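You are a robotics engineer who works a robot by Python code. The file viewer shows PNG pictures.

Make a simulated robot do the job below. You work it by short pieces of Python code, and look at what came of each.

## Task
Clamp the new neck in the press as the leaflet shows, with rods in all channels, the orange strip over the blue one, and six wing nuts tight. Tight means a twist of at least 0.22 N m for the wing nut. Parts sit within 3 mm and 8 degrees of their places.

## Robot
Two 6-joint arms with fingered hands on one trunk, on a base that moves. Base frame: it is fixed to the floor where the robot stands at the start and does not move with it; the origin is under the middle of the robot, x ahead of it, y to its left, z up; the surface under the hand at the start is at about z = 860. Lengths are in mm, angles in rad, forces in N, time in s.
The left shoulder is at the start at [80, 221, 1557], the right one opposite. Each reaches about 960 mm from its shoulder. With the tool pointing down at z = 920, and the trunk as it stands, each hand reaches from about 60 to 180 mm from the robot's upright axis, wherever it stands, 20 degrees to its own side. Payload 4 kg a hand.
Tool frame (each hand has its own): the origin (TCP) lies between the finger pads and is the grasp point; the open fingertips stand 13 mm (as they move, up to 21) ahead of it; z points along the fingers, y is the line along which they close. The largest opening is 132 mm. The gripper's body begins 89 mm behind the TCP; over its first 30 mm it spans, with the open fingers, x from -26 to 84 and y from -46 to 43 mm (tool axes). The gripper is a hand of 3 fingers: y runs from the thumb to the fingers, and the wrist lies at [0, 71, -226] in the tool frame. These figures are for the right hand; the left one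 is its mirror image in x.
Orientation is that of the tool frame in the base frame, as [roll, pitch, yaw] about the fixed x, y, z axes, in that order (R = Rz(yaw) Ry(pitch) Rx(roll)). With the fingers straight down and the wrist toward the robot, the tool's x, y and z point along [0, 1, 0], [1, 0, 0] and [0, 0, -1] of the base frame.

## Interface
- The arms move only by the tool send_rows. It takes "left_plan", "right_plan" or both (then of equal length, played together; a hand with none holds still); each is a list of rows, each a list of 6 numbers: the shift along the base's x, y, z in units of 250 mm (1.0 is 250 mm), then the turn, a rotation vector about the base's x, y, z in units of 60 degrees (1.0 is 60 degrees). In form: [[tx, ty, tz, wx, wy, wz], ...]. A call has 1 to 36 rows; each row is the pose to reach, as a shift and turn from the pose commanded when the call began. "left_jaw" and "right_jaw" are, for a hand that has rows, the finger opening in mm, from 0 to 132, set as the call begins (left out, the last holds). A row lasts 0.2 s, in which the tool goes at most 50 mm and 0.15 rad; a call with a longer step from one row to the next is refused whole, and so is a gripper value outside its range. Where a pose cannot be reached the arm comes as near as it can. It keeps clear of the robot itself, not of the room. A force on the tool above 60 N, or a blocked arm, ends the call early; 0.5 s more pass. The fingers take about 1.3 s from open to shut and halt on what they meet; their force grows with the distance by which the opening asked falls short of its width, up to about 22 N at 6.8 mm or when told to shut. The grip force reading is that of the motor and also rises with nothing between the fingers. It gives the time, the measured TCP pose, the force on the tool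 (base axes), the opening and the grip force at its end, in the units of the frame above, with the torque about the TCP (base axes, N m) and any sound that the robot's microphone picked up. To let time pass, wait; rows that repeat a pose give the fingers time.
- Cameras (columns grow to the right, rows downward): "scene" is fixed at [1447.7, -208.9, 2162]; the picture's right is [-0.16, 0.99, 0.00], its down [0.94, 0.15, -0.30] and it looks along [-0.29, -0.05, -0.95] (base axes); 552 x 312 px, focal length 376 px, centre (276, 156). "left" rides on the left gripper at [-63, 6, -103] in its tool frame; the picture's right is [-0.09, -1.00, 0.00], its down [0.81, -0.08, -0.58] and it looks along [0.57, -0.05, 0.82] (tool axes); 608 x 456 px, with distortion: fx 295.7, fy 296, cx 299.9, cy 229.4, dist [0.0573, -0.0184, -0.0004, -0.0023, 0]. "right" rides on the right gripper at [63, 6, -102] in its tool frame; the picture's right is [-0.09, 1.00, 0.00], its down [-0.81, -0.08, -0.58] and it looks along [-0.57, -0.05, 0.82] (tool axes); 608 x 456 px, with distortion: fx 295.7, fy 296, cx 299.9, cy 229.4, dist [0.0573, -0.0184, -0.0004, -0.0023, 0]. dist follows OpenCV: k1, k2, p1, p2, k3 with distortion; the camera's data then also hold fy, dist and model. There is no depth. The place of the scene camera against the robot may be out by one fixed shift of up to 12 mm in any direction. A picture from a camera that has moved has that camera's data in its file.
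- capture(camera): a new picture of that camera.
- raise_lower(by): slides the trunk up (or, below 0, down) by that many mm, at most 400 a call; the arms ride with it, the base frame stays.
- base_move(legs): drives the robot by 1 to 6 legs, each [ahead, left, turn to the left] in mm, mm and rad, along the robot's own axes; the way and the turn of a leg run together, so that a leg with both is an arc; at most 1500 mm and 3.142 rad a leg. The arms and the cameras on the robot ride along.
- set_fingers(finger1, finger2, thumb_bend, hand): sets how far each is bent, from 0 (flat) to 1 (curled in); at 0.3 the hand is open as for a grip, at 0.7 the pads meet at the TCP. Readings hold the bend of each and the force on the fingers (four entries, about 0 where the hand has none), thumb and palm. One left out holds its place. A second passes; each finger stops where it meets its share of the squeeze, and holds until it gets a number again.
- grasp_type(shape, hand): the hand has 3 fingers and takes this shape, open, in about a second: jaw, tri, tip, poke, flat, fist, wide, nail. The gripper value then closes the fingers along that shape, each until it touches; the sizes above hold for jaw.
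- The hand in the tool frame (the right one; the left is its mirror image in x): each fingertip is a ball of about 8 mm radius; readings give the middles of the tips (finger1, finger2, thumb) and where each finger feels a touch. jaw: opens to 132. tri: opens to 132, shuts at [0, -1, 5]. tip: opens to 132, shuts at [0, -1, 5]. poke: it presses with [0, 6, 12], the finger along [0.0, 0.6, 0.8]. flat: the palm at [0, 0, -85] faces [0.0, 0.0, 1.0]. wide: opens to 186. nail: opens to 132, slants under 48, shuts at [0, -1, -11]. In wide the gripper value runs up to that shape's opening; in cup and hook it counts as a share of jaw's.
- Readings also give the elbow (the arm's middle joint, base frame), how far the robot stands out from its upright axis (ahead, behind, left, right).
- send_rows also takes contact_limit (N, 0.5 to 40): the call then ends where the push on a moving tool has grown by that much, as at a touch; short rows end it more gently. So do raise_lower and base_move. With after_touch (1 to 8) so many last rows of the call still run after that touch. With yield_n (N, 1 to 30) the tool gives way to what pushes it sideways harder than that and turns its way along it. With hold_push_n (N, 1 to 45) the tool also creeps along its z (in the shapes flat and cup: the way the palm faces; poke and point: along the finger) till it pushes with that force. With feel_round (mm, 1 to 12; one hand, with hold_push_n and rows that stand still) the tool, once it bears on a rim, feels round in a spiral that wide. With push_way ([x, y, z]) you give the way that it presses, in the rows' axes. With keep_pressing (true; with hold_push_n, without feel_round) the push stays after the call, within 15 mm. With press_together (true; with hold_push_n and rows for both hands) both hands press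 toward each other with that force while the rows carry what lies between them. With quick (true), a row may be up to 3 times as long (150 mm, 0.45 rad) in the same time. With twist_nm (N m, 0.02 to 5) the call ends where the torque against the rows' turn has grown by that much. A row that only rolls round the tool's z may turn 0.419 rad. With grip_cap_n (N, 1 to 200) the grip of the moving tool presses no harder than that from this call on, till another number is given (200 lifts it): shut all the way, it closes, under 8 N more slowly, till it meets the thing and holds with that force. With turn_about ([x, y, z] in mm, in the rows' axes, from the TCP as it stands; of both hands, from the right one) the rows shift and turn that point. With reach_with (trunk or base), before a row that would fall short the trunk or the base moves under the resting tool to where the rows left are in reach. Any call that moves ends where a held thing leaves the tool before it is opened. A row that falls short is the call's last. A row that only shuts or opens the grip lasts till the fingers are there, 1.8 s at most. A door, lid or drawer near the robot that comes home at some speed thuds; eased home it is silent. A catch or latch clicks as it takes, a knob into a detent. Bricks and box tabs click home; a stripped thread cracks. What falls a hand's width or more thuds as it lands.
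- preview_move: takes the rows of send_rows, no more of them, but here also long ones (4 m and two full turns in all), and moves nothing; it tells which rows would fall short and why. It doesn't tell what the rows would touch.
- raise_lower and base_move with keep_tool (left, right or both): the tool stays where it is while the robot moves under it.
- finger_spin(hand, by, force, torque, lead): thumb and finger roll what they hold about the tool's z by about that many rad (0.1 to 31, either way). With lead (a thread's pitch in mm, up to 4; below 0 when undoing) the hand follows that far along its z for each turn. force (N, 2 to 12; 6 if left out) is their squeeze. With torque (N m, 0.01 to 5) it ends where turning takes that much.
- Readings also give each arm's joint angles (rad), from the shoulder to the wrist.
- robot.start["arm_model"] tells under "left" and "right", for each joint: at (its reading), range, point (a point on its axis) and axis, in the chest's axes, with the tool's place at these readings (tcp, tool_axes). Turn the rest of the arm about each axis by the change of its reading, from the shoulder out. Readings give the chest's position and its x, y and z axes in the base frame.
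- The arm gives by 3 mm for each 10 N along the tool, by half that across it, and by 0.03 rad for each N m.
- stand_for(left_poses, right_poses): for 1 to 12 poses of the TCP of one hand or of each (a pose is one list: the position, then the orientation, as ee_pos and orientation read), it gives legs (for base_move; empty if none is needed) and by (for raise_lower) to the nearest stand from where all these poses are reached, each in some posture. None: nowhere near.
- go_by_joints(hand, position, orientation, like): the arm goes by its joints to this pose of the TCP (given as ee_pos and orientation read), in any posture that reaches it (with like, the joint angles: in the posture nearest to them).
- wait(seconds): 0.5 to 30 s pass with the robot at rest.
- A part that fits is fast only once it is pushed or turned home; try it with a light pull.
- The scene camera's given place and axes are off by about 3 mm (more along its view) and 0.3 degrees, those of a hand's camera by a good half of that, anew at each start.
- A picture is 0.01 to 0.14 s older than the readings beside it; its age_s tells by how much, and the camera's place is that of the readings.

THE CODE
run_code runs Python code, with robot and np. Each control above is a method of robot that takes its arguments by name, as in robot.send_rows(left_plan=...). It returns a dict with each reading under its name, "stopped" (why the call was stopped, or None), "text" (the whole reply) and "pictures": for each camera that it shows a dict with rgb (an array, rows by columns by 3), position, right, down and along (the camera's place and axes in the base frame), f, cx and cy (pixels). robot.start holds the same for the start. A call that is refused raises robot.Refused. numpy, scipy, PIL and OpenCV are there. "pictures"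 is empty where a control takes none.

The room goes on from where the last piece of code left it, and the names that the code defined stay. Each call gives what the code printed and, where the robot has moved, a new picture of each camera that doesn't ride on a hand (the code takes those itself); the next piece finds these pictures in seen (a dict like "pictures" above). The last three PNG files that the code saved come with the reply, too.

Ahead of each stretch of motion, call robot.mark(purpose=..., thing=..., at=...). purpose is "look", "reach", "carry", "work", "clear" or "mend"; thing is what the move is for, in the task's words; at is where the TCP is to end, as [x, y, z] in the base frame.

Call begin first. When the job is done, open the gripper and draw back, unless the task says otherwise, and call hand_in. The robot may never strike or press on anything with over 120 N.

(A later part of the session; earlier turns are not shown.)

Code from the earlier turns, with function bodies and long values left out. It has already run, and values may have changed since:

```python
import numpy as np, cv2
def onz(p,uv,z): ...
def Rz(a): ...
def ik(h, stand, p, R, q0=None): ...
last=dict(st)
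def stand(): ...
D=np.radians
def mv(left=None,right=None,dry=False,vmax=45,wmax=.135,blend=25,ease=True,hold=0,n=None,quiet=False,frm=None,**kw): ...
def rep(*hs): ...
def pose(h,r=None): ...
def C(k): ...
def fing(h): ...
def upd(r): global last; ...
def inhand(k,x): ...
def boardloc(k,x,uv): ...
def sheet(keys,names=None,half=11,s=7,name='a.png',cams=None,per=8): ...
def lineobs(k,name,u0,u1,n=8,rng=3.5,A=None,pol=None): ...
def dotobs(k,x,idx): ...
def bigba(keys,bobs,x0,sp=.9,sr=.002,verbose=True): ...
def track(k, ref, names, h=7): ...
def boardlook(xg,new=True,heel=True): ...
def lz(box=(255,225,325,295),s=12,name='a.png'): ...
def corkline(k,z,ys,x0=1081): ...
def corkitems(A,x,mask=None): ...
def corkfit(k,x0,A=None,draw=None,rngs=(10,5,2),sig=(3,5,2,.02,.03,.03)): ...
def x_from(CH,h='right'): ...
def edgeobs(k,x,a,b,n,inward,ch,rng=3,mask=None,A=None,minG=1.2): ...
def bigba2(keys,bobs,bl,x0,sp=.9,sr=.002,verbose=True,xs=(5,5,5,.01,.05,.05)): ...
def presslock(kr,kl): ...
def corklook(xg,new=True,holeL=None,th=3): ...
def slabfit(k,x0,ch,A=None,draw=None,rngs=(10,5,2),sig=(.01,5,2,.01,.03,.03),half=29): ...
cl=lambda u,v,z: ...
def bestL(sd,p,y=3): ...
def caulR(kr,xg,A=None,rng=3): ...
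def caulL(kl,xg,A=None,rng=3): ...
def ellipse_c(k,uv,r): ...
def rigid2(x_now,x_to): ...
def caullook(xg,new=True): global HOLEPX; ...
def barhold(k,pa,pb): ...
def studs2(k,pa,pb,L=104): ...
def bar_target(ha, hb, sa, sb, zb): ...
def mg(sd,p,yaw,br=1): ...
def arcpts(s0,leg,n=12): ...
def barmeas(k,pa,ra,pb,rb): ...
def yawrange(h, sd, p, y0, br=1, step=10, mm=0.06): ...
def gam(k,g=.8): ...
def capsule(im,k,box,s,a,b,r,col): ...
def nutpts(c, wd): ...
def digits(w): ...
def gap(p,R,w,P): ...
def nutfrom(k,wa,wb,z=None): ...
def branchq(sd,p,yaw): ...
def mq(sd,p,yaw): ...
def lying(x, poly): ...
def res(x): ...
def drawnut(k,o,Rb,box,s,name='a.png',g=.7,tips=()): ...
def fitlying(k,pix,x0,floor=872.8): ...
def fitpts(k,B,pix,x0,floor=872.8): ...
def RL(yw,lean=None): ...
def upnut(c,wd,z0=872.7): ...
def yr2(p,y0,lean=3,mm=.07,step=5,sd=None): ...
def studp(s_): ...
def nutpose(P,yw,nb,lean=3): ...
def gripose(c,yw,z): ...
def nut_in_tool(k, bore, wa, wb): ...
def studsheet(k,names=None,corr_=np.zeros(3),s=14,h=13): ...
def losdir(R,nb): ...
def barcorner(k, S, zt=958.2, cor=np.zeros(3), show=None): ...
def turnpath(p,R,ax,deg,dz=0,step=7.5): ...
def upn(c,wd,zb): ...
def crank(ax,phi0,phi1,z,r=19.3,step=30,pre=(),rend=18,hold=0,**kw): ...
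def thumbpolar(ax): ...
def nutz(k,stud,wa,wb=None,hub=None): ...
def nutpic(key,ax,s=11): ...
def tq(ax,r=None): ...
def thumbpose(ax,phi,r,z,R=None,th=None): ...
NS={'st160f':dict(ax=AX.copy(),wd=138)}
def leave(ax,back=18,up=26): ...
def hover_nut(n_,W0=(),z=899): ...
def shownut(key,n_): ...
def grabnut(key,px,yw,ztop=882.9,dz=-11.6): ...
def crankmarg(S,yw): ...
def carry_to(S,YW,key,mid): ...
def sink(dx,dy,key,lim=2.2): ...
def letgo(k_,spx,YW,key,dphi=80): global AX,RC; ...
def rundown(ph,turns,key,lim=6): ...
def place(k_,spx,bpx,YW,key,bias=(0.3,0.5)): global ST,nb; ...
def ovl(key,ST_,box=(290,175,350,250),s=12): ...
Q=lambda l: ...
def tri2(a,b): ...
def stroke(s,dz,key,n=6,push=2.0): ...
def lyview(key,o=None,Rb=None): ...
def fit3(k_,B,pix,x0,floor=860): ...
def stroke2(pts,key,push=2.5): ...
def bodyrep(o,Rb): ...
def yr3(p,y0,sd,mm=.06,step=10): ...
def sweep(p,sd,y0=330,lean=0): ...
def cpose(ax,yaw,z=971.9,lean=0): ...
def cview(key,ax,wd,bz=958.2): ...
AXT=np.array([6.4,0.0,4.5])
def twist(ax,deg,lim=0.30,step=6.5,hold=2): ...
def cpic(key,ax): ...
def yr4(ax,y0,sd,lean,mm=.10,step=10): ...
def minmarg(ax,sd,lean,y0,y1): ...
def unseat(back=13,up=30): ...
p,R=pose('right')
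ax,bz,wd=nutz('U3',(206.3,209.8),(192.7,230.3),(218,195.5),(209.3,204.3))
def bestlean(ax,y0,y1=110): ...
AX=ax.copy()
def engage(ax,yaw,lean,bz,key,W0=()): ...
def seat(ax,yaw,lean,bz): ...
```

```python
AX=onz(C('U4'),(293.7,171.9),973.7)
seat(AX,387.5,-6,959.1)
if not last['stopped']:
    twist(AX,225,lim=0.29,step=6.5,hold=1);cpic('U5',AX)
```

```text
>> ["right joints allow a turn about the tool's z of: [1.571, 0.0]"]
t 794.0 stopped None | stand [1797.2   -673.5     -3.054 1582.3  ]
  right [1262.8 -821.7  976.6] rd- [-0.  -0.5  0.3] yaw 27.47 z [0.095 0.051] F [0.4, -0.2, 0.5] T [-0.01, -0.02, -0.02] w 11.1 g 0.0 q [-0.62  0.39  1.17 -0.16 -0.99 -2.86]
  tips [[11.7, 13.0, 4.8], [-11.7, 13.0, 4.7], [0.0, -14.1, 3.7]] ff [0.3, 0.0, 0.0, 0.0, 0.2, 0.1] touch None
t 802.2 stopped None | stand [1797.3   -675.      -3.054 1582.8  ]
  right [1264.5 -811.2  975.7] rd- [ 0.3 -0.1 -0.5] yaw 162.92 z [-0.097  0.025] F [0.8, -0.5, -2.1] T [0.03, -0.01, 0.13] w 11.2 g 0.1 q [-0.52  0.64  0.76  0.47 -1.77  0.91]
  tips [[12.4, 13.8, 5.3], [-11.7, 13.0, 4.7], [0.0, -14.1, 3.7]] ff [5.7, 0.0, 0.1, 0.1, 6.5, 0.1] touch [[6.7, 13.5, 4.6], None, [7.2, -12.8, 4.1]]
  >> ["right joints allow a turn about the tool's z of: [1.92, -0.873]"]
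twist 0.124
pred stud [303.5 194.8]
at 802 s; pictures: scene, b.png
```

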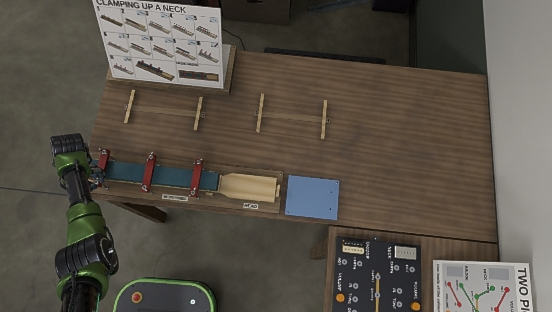

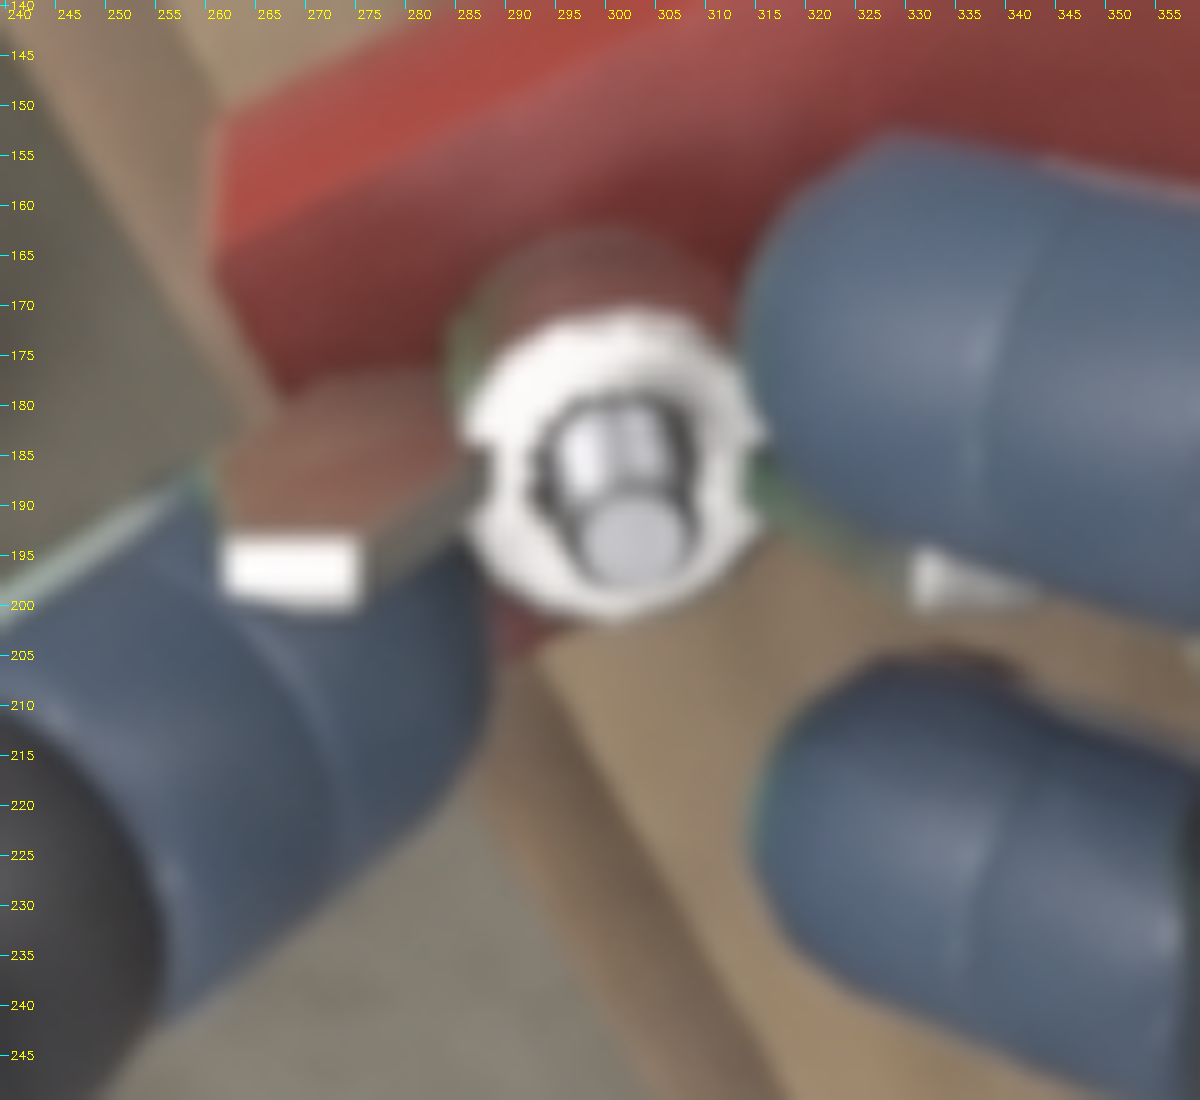

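```python
twist(AX,102,lim=0.19,step=6.5,hold=3);cpic('U6',AX)
```

```text
t 803.5 stopped stopped in row 5 (right hand): the torque grew by the amount asked; the commanded pose is now the measured one | stand [1797.4   -675.1     -3.054 1582.8  ]
  right [1265.8 -811.7  976.2] rd- [-0.   0.3 -0.4] yaw 149.50 z [-0.089  0.056] F [1.0, -0.5, -1.4] T [0.03, -0.01, 0.47] w 10.5 g 0.0 q [-0.52  0.6   0.83  0.53 -1.69  1.13]
  tips [[12.4, 13.8, 5.3], [-11.7, 13.0, 4.7], [0.0, -14.1, 3.7]] ff [17.2, 0.0, 0.0, 0.0, 17.9, 0.1] touch [[6.6, 14.2, 4.1], None, [6.3, -14.7, 2.2]]
  >> ["right joints allow a turn about the tool's z of: [1.745, -0.698]", 'stopped in row 5 (right hand): the torque grew by the amount asked; the commanded pose is now the measured one']
twist 0.463
pred stud [303.2 193.1]
at 804 s; pictures: scene, b.png
```

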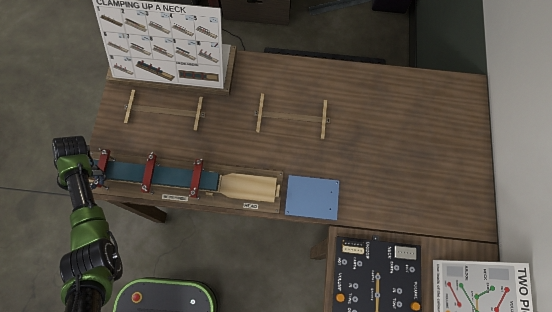

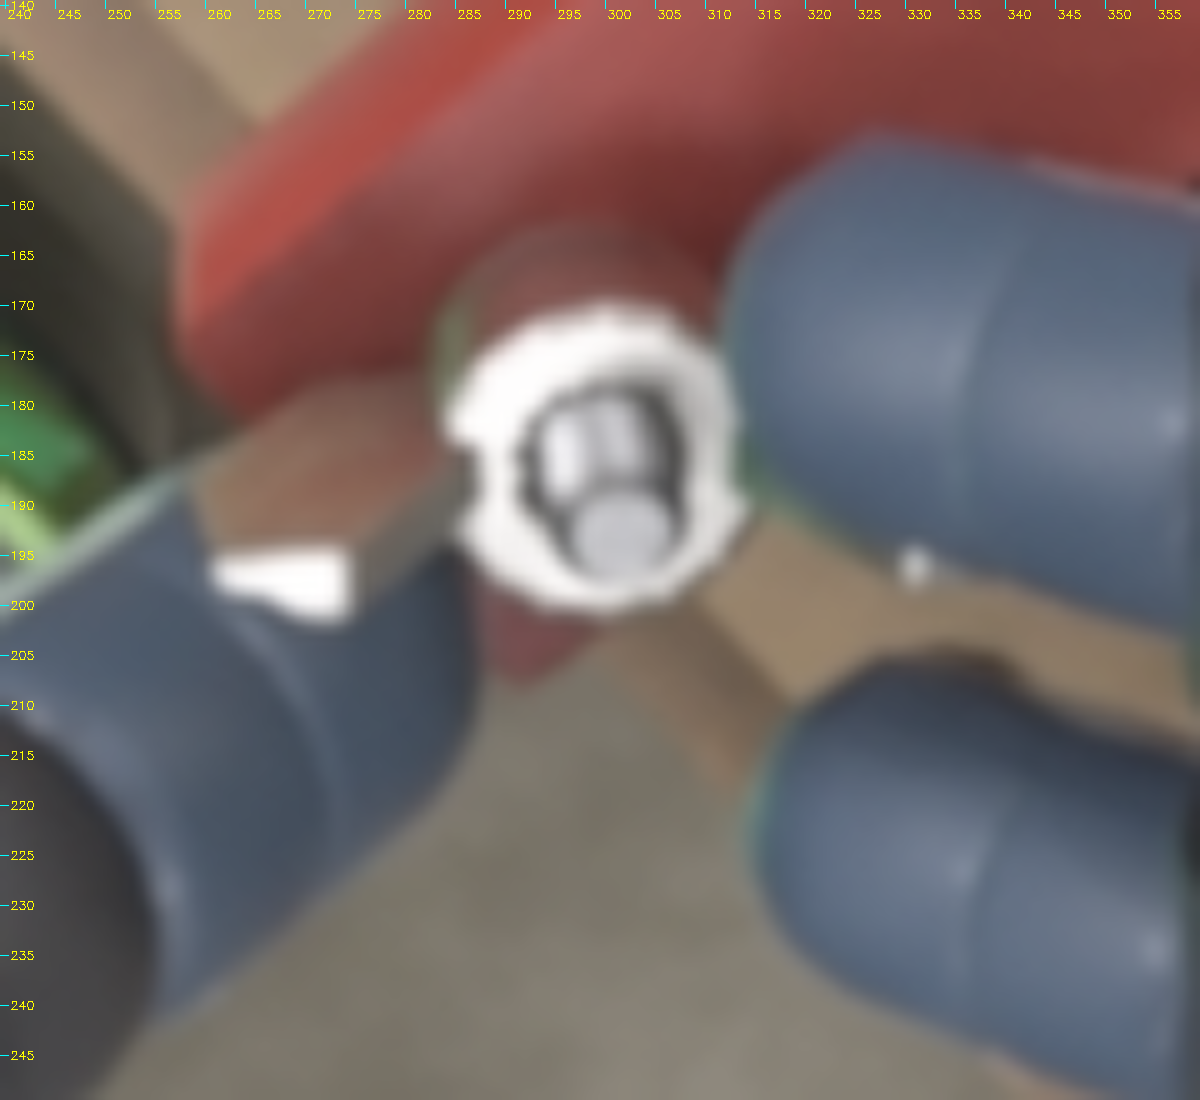

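```python
print([l.split(':')[0] for l in last['text'].split('\n')])
NS['st-160n'].update(ax=AX.copy(),wd=146,tq=0.46)
def swing(ax1,yaw1,lean1,z1,up=24,nseg=5,back=12):
    U=unseat(back,up);p,R=U[1];c0=p+R@AXT
    y0=np.degrees(np.arctan2(R[1,1],R[0,1]))%360
    if y0<30:y0+=360
    l0=-np.degrees(np.arcsin(R[2,1]))
    W=list(U)
    for i in range(1,nseg):
        t=i/nseg;c=c0*(1-t)+np.r_[ax1[:2],z1]*t;W.append(cpose(c,y0+(yaw1-y0)*t,max(c0[2],c[2])+0,l0+(lean1-l0)*t))
    return W
AXf=NS['st0f']['ax']
W=swing(AXf,363,-10,1000);hp,hR=cpose(AXf,363,959+13.7,-10)
print([w[0].round() for w in W])
mv(right=W+[(hp+[0,0,28],hR),(hp+[0,0,19],hR)],dry=True,blend=6)
```

```text
['clock', 'left_ee_pos', 'left_orientation', 'left_force', 'left_torque', 'left_width', 'left_finger_force', 'left_shape', 'left_bend', 'left_finger forces', 'left_fingertips', 'left_joint angles', 'left_elbow', 'right_ee_pos', 'right_orientation', 'right_force', 'right_torque', 'right_width', 'right_finger_force', 'right_shape', 'right_bend', 'right_finger forces', 'right_fingertips', 'right_touch', 'right_joint angles', 'right_elbow', "right joints allow a turn about the tool's z of", 'trunk travel left (down, up)', 'robot x, y, heading', 'stands out', 'chest position', 'chest axes', 'stopped in row 5 (right hand)']
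[array([1265., -811.,  976.]), array([1265., -811., 1000.]), array([1238., -780., 1001.]), array([1211., -751., 1002.]), array([1188., -725., 1003.]), array([1167., -698., 1004.])]
  plan right n 30 minmarg 0.01 maxdq 0.16 elbowz 1274 err 0.0 q end [-0.29  0.51  1.04 -0.18 -1.06 -2.77] elbow [1496. -541. 1275.]
dry ok True
at 804 s; pictures: scene
```

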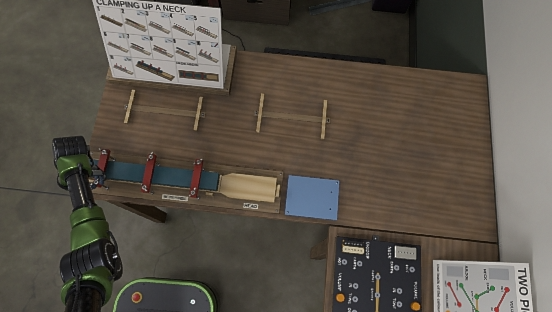

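```python
def swing(ax1,yaw1,lean1,z1,up=24,nseg=5,back=12,bulge=22):
    U=unseat(back,up);p,R=U[1];c0=p+R@AXT
    y0=np.degrees(np.arctan2(R[1,1],R[0,1]))%360
    if y0<30:y0+=360
    l0=-np.degrees(np.arcsin(R[2,1]));W=list(U);sd=stand();sh=np.array(sd[:2])+Rz(sd[2])[:2,:2]@[80,-221]
    for i in range(1,nseg):
        t=i/nseg;c=c0*(1-t)+np.r_[ax1[:2],z1]*t;d=c[:2]-sh;c[:2]+=d/np.linalg.norm(d)*bulge*np.sin(np.pi*t)**.6
        W.append(cpose(c,y0+(yaw1-y0)*t,max(c0[2],c[2]),l0+(lean1-l0)*t))
    return W
W=swing(AXf,363,-10,1000)
mv(right=W+[(hp+[0,0,28],hR),(hp+[0,0,19],hR)],dry=True,blend=6)
robot.mark(purpose='reach',thing='wing nut',at=list(map(float,hp)))
mv(right=W[:2],vmax=9,blend=2,quiet=True)
mv(right=W[2:]+[(hp+[0,0,28],hR),(hp+[0,0,19],hR)],hold=1,blend=6);fing('right')
cview('V1',AXf,161,959)
```

```text
plan right n 30 minmarg 0.08 maxdq 0.16 elbowz 1274 err 0.0 q end [-0.29  0.51  1.04 -0.18 -1.06 -2.77] elbow [1496. -541. 1275.]
dry ok True
  >> ["right joints allow a turn about the tool's z of: [1.92, -4.014]"]
  plan right n 29 minmarg 0.08 maxdq 0.17 elbowz 1274 err 0.0 q end [-0.29  0.51  1.04 -0.18 -1.06 -2.77] elbow [1496. -541. 1275.]
  >> ["right joints allow a turn about the tool's z of: [1.047, -0.175]"]
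t 811.2 stopped None | stand [1797.    -674.5     -3.054 1582.8  ]
  right [1148.1 -667.8  996.6] rd- [-0.5  0.4  0.3] yaw 3.27 z [0.174 0.02 ] F [-0.4, -0.2, 0.9] T [0.03, 0.04, -0.02] w 10.7 g 0.1 q [-0.29  0.52  1.04 -0.19 -1.06 -2.77]
  tips [[12.2, 13.4, 4.5], [-11.7, 13.0, 4.7], [-0.5, -14.6, 3.7]] ff [0.1, 0.0, 0.1, 0.1, 0.0, 0.0] touch None
pred stud [292.  173.9]
at 811 s; pictures: scene, a.png
```

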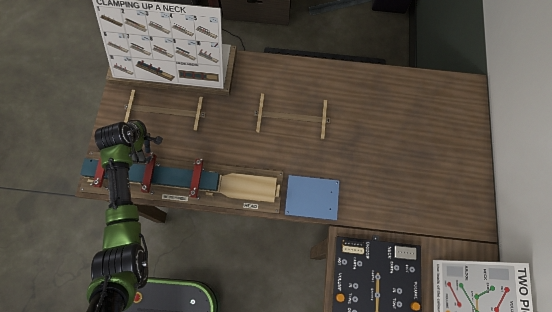

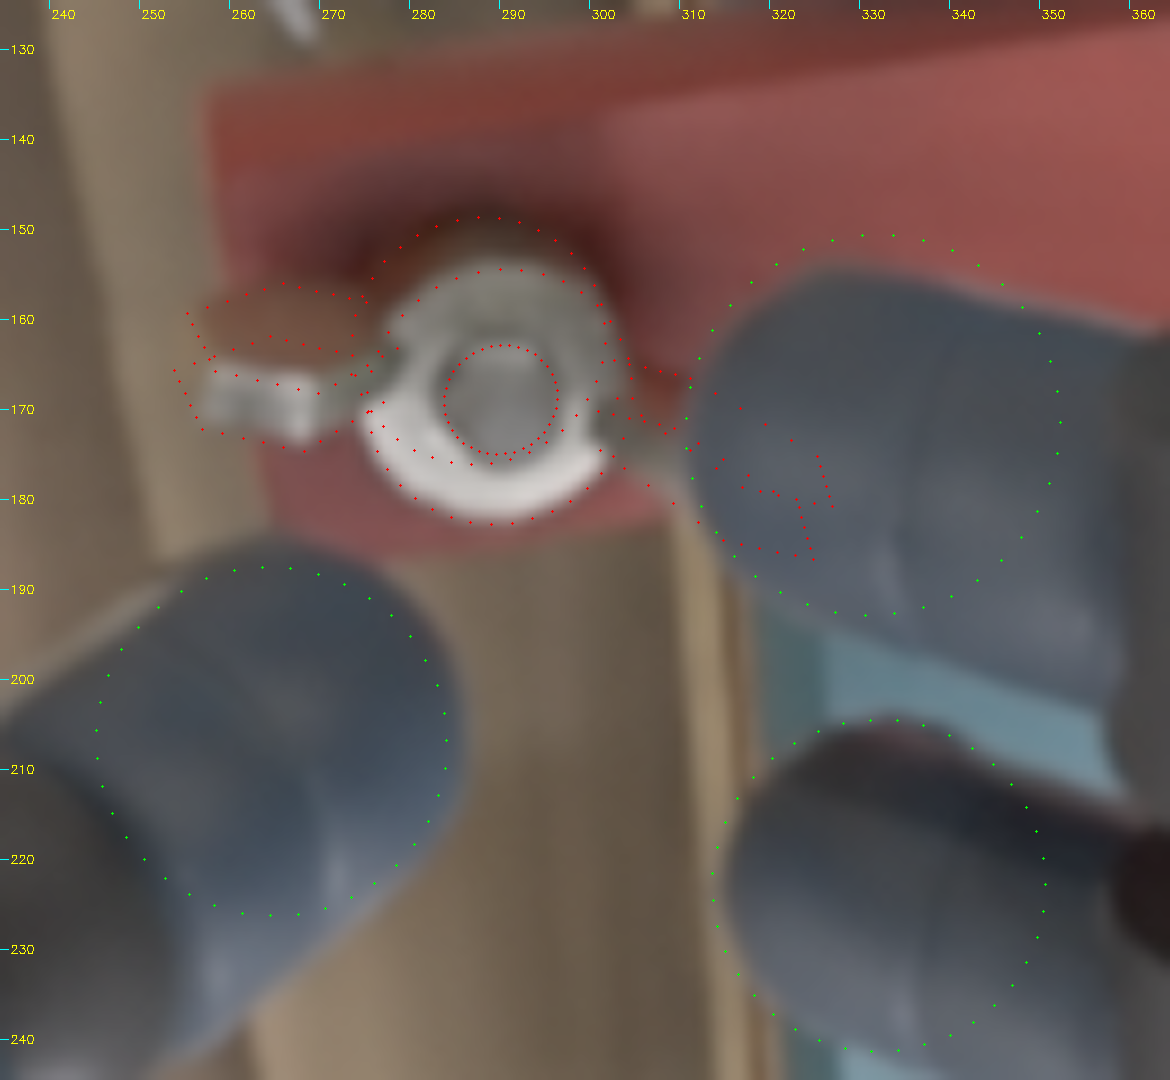

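```python
AX=AXf.copy()
robot.mark(purpose='work',thing='wing nut',at=list(map(float,hp)))
seat(AX,363,-10,959)
if not last['stopped']:
    twist(AX,230,lim=0.28,step=6.5,hold=0);cpic('V2',AX)
```

```text
>> ["right joints allow a turn about the tool's z of: [1.047, -0.175]"]
t 812.9 stopped None | stand [1797.1   -674.5     -3.054 1582.9  ]
  right [1148.4 -667.8  977.9] rd- [-0.3 -0.3 -0.1] yaw 2.80 z [0.177 0.008] F [0.7, -0.8, 0.0] T [-0.04, 0.04, 0.01] w 10.7 g 0.0 q [-0.29  0.53  0.96 -0.19 -1.   -2.75]
  tips [[12.2, 13.4, 4.5], [-11.7, 13.0, 4.7], [-0.5, -14.6, 3.7]] ff [0.1, 0.1, 0.0, 0.1, 0.2, 0.0] touch None
t 816.0 stopped stopped in row 12 (right hand): the torque grew by the amount asked; the commanded pose is now the measured one | stand [1796.4   -673.5     -3.055 1583.2  ]
  right [1137.6 -665.1  977.8] rd- [-0.7 -1.   0.4] yaw -64.27 z [ 0.053 -0.164] F [-5.3, -0.6, -4.1] T [-0.02, 0.15, 0.13] w 10.1 g 0.0 q [-0.31  0.65  0.75 -0.54 -1.38 -1.51]
  tips [[12.0, 13.9, 6.2], [-11.7, 13.0, 4.7], [0.6, -15.0, 4.5]] ff [2.8, 0.0, 0.1, 0.0, 7.9, 0.0] touch [[7.0, 9.4, 5.3], None, [4.7, -15.8, 14.8]]
  >> ["right joints allow a turn about the tool's z of: [0.349, -1.222]", 'stopped in row 12 (right hand): the torque grew by the amount asked; the commanded pose is now the measured one']
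twist 0.12
pred stud [300.5 179.4]
at 816 s; pictures: scene, b.png
```

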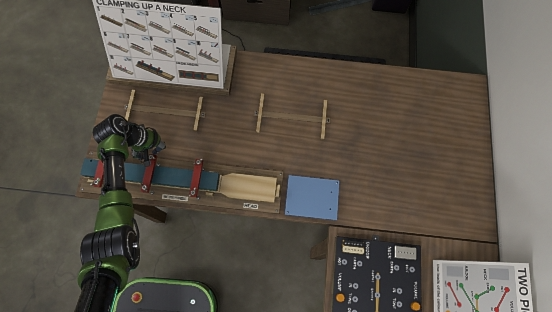

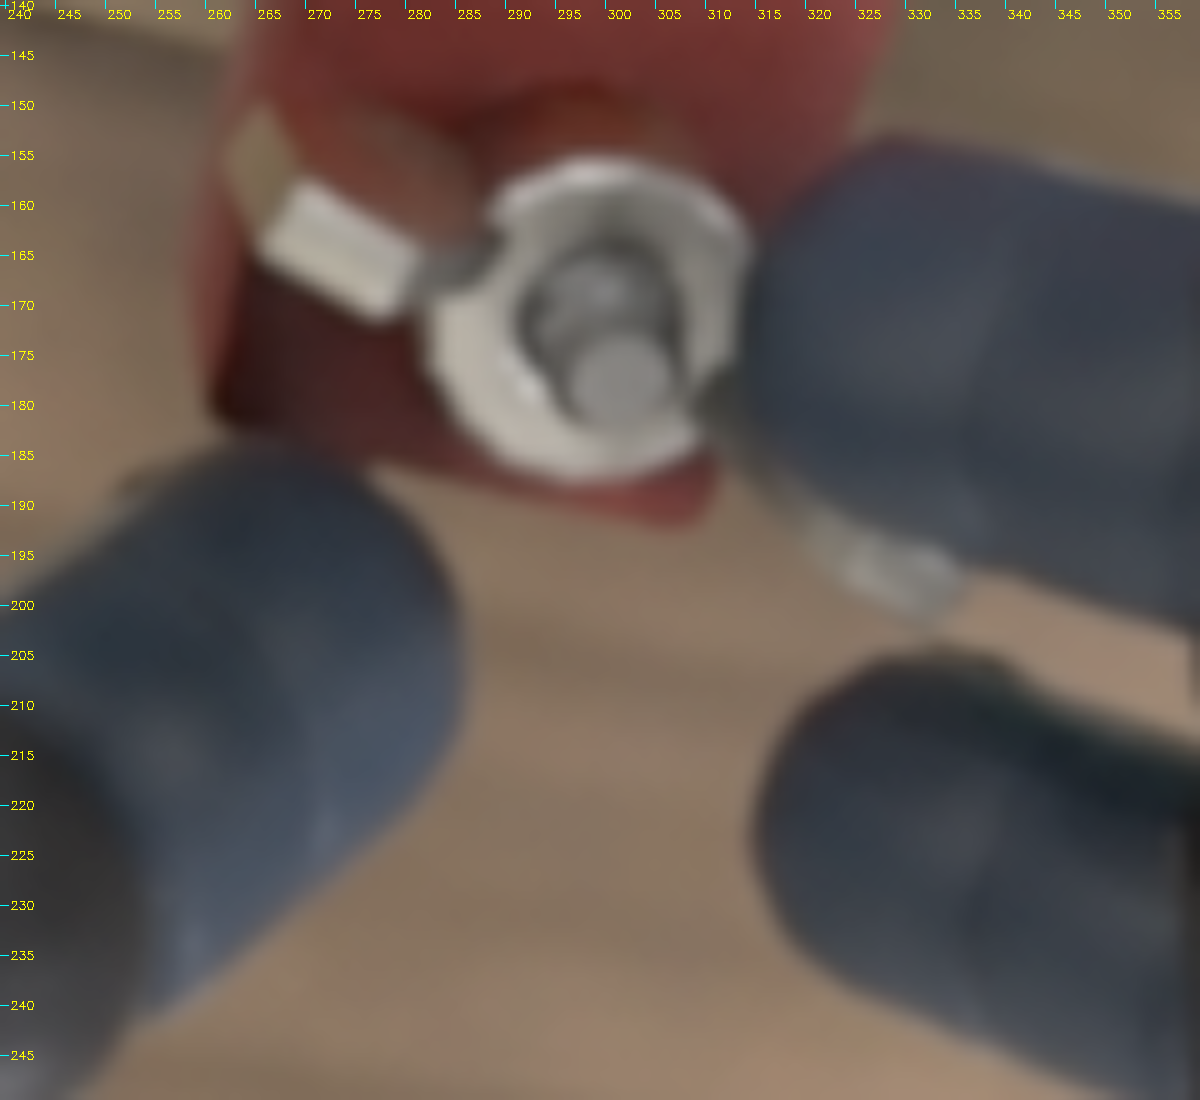

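```python
p,R=pose('right')
robot.mark(purpose='mend',thing='wing nut',at=list(map(float,cpose(AX,296,975.0,-9.5)[0])))
mv(right=[(p+[-1,0,1.5],R),(p+[-0.5,0,4],R),cpose(AX,299,975.8,-9.5),cpose(AX,299,975.0,-9.5)],vmax=2.5,blend=1,hold=1,quiet=True);rep('right');fing('right')
cpic('V3',AX)
```

```text
>> ["right joints allow a turn about the tool's z of: [0.349, -1.222]"]
t 817.6 stopped None | stand [1796.9   -674.      -3.054 1583.3  ]
  right [1143.5 -665.2  981.2] rd- [ 0.1 -0.4 -1.1] yaw -61.19 z [ 0.081 -0.144] F [-1.4, -0.1, 1.5] T [-0.02, 0.01, -0.03] w 10.4 g 0.0 q [-0.32  0.65  0.77 -0.54 -1.39 -1.58]
  tips [[11.5, 13.4, 4.8], [-11.7, 13.0, 4.7], [-0.7, -14.2, 4.0]] ff [0.1, 1.3, 0.0, 0.0, 0.0, 0.0] touch [None, [-6.0, 9.2, 4.7], None]
pred stud [294.9 188.6]
at 818 s; pictures: scene, b.png
```

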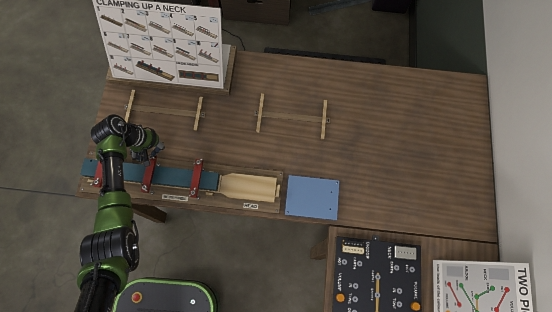

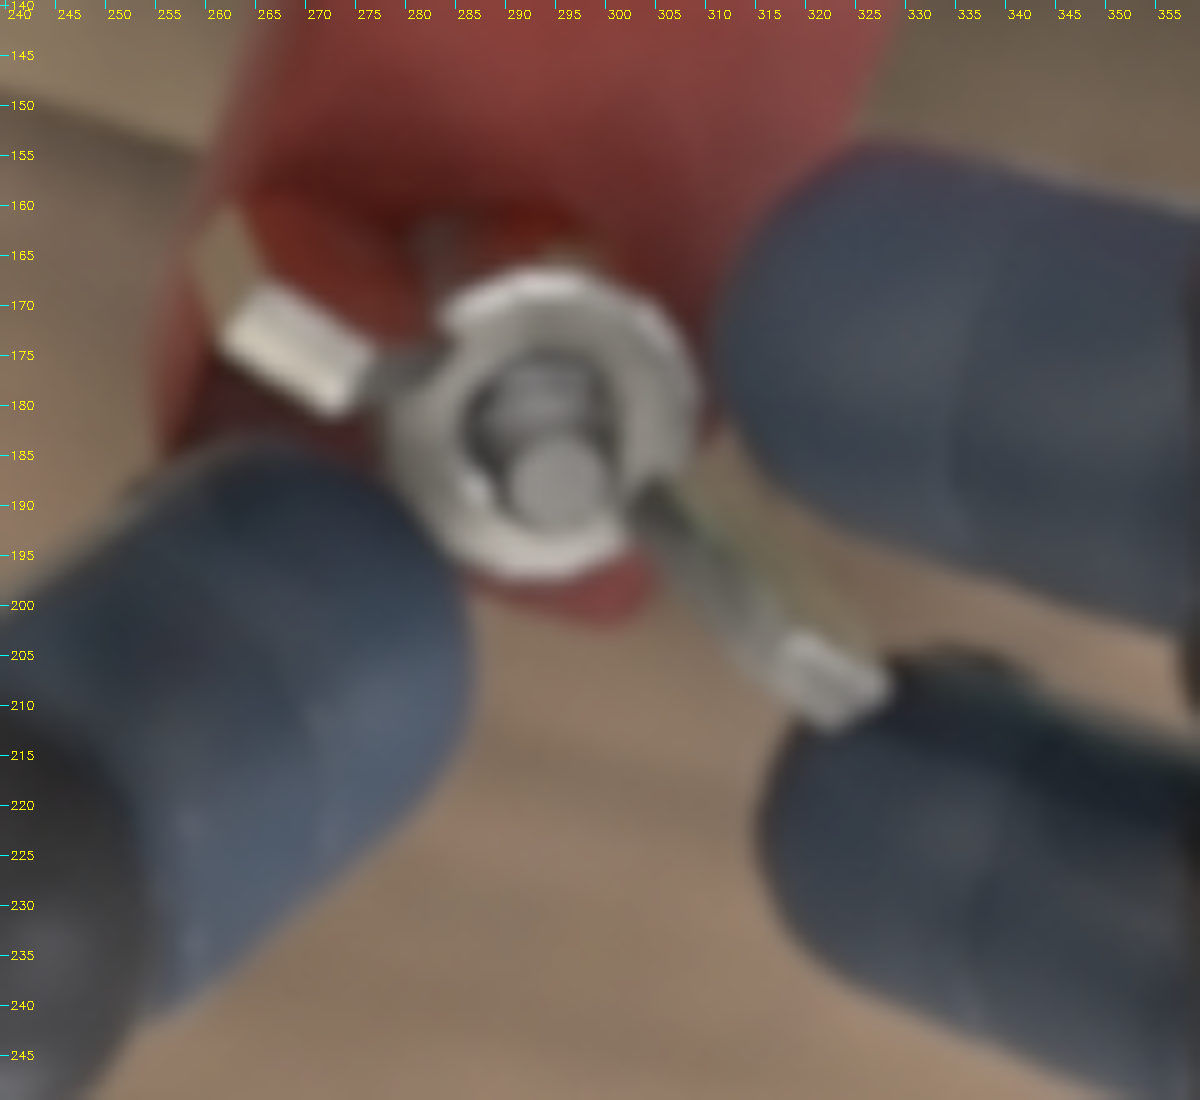

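```python
def twist(ax,deg,lim=0.28,step=6.5,hold=0,z=None):
    p,R=pose('right');c=p+R@AXT;n=int(np.ceil(deg/step));rows=[]
    dc=np.r_[ax[:2]-c[:2],0 if z is None else z-c[2]]
    for i in range(1,n+1):
        a=-D(deg*i/n);Q=Rz(a);rows.append(list(np.r_[(c+Q@(p-c)-p+dc*min(1,i/2))/250,0,0,a/D(60)]))
    rows+=[rows[-1]]*min(hold,36-n)
    pv=robot.preview_move(right_plan=rows)['text'];assert pv.startswith('every row is in reach'),pv
    r=upd(robot.send_rows(right_plan=rows,twist_nm=lim));rep('right');fing('right')
    print('  >>',[l for l in r['text'].split('\n') if not l.startswith(('left_','right_','clock','trunk','robot x','stands','chest'))]);print('twist',tq(ax))
    return r
robot.mark(purpose='work',thing='wing nut',at=list(map(float,cpose(AX,100,975.0,-9.5)[0])))
twist(AX,230,lim=0.28,z=975.0);cpic('V4',AX)
```

```text
t 825.4 stopped None | stand [1798.3   -674.6     -3.054 1581.2  ]
  right [1154.9 -664.2  977.9] rd- [-0.4  0.1  0.5] yaw 69.30 z [0.06  0.154] F [0.5, -0.4, -0.4] T [-0.01, -0.02, 0.1] w 10.7 g 0.0 q [-0.22  0.53  0.96  0.44 -1.18  2.14]
  tips [[11.5, 13.4, 4.8], [-11.7, 13.0, 4.7], [-0.7, -14.2, 4.0]] ff [2.6, 0.1, 0.1, 0.0, 2.8, 0.0] touch [[5.3, 11.9, 4.9], None, [6.6, -12.2, 5.0]]
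  >> ["right joints allow a turn about the tool's z of: [0.698, -0.698]"]
twist 0.099
pred stud [296.5 190.7]
at 825 s; pictures: scene, b.png
```

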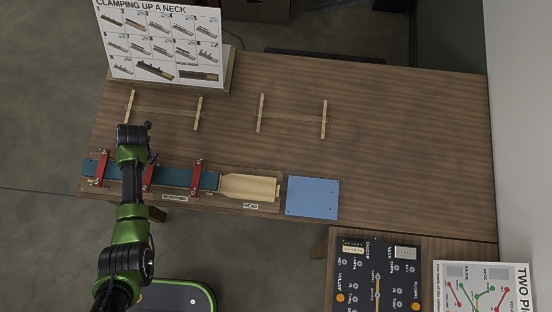

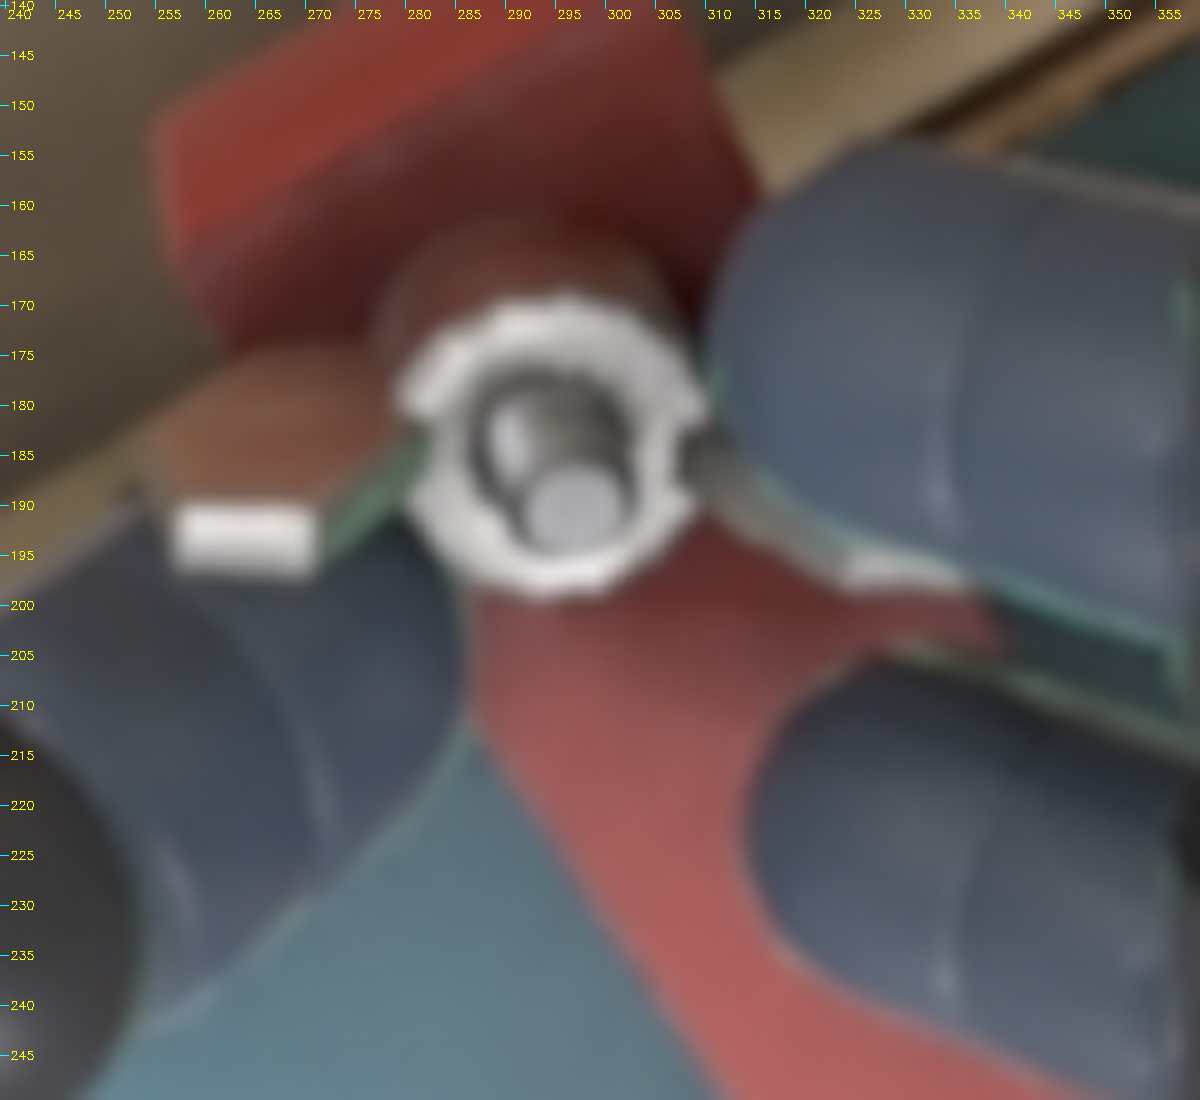

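```python
twist(AX,32,lim=0.2,step=5.4,hold=2,z=974.5);cpic('V5',AX)
```

```text
t 827.3 stopped None | stand [1798.4   -674.5     -3.055 1581.2  ]
  right [1151.6 -667.7  978.6] rd- [-0.6 -0.   0.9] yaw 37.16 z [0.134 0.101] F [0.9, 1.3, -2.6] T [-0.03, -0.01, 0.03] w 10.1 g 0.0 q [-0.26  0.51  1.    0.18 -1.    2.78]
  tips [[12.0, 14.3, 5.9], [-11.7, 13.0, 4.7], [-0.7, -14.2, 4.0]] ff [2.4, 0.1, 0.0, 0.1, 2.5, 0.1] touch [[5.1, 13.0, 5.5], None, [7.2, -11.6, 3.6]]
  >> ["right joints allow a turn about the tool's z of: [0.175, -1.047]"]
twist 0.039
pred stud [299.  190.1]
at 827 s; pictures: scene, b.png
```

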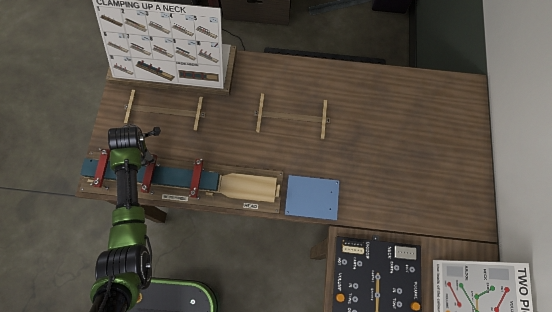

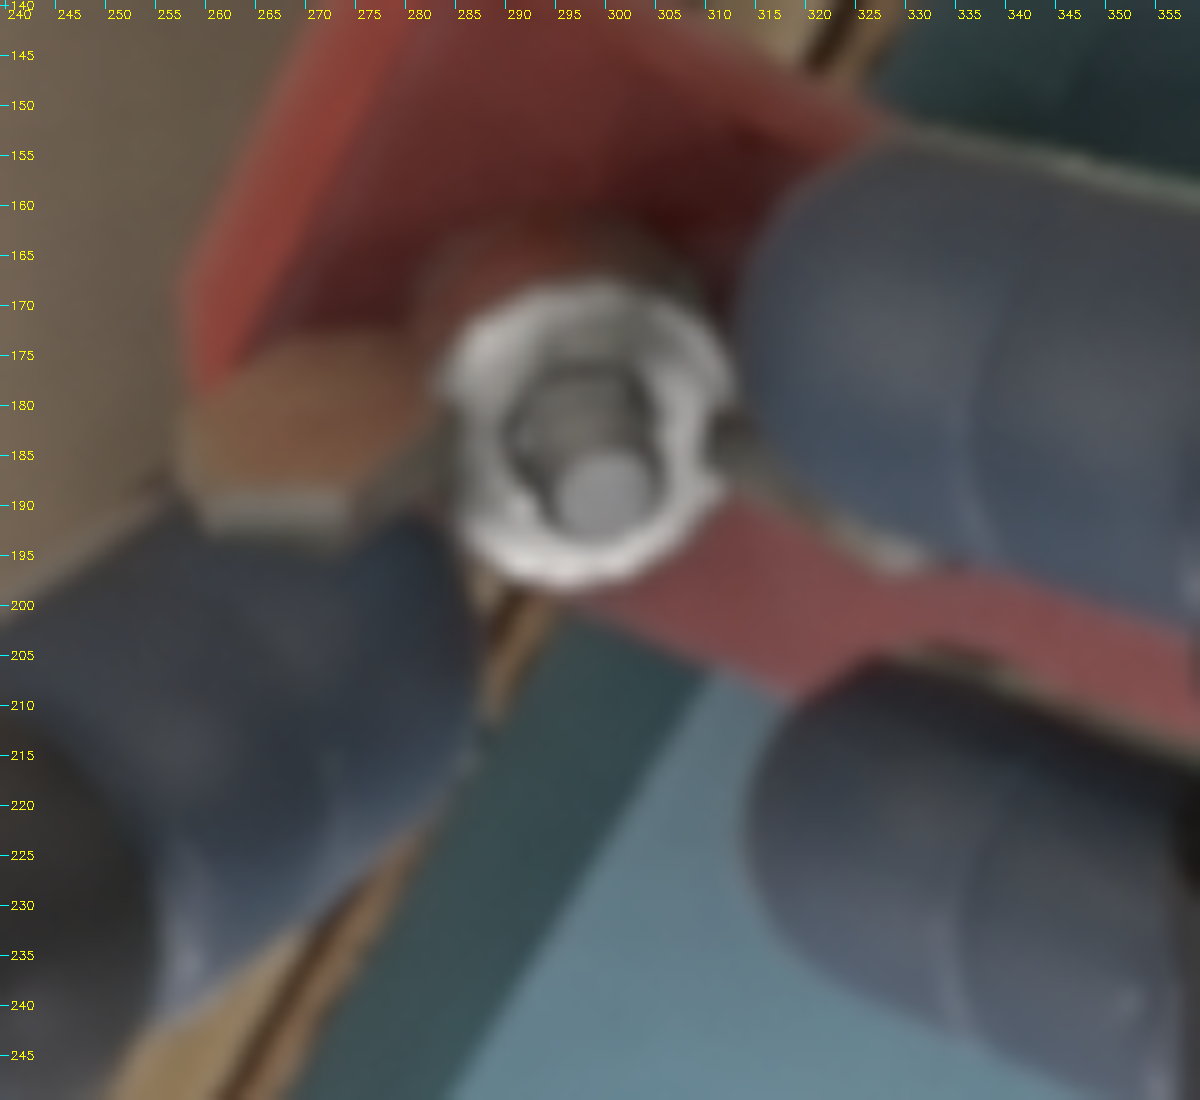

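```python
def regrip(ax,yaw1,lean,z,key,up=19):
    U=unseat(12,up);R=U[1][1];y0=np.degrees(np.arctan2(R[1,1],R[0,1]))%360
    W=[cpose(ax,y,z+up,lean) for y in np.linspace(y0,yaw1,6)[1:]]
    mv(right=U+W,hold=1,blend=2,wmax=.145,vmax=12);fing('right');cview(key,ax,yaw1-22,958.7)
regrip(AX,231,-9.5,974.5,'V6')
```

```text
plan right n 28 minmarg 0.12 maxdq 0.15 elbowz 1272 err 0.0 q end [-0.28  0.78  0.58 -0.26 -1.82 -0.53] elbow [1429. -565. 1340.]
  >> ["right joints allow a turn about the tool's z of: [3.491, -2.443]"]
t 834.1 stopped None | stand [1798.3   -674.7     -3.054 1581.2  ]
  right [1145.4 -656.7  998.4] rd- [-1.4  0.1  0.8] yaw -129.18 z [-0.103 -0.128] F [-0.2, 0.2, 0.4] T [-0.01, 0.01, 0.01] w 11.3 g 0.0 q [-0.28  0.77  0.6  -0.26 -1.83 -0.53]
  tips [[12.1, 12.9, 4.9], [-11.7, 13.0, 4.7], [0.1, -15.4, 4.4]] ff [0.0, 0.0, 0.0, 0.0, 0.0, 0.1] touch None
pred stud [294.5 171.5]
at 834 s; pictures: scene, a.png
```

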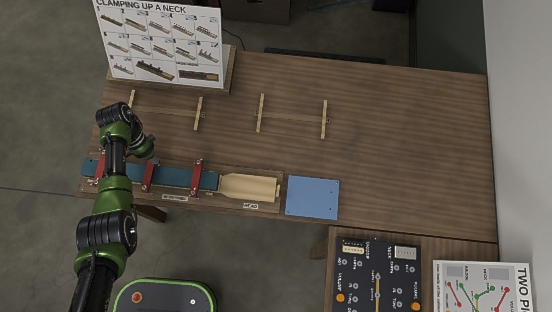

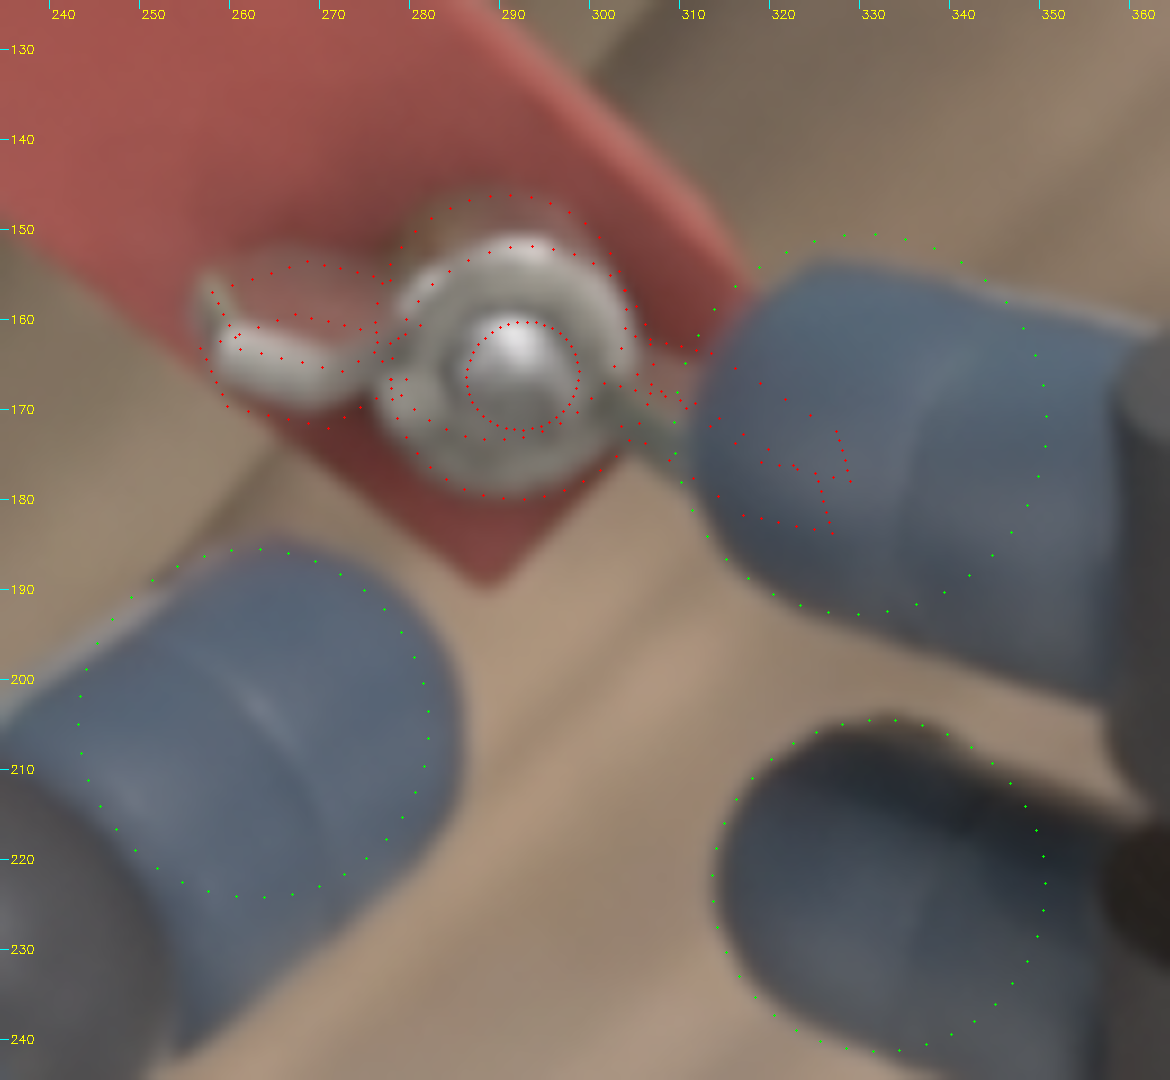

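```python
seat(AX,230,-9.5,974.3-13.7)
if not last['stopped']:
    twist(AX,193,lim=0.28,step=6.0,z=974.3);cpic('V7',AX)
```

```text
>> ["right joints allow a turn about the tool's z of: [0.0, -2.443]"]
t 836.0 stopped None | stand [1798.3   -674.6     -3.054 1581.2  ]
  right [1142.6 -657.9  979.1] rd- [-1.   0.5  0.1] yaw -129.99 z [-0.104 -0.126] F [1.1, -0.3, 0.5] T [0.01, -0.02, 0.03] w 11.3 g 0.1 q [-0.28  0.87  0.34 -0.25 -1.68 -0.48]
  tips [[12.1, 12.9, 4.9], [-11.7, 13.0, 4.7], [0.1, -15.4, 4.4]] ff [0.0, 0.1, 0.1, 0.0, 0.0, 0.0] touch None
t 843.2 stopped None | stand [1796.4   -673.7     -3.054 1582.5  ]
  right [1152.2 -667.4  978.8] rd- [-0.8  0.6 -0.6] yaw 37.23 z [0.132 0.095] F [-2.9, 2.8, -1.2] T [-0.02, 0.02, 0.1] w 11.2 g 0.0 q [-0.26  0.5   1.02  0.18 -1.01  2.78]
  tips [[12.1, 12.9, 4.9], [-11.7, 13.0, 4.7], [0.0, -13.8, 3.7]] ff [6.0, 0.1, 0.0, 0.0, 2.9, 0.1] touch [[5.8, 12.0, 4.8], None, [6.5, -13.2, 3.7]]
  >> ["right joints allow a turn about the tool's z of: [0.175, -1.047]"]
twist 0.094
pred stud [297.6 189.8]
at 843 s; pictures: scene, b.png
```

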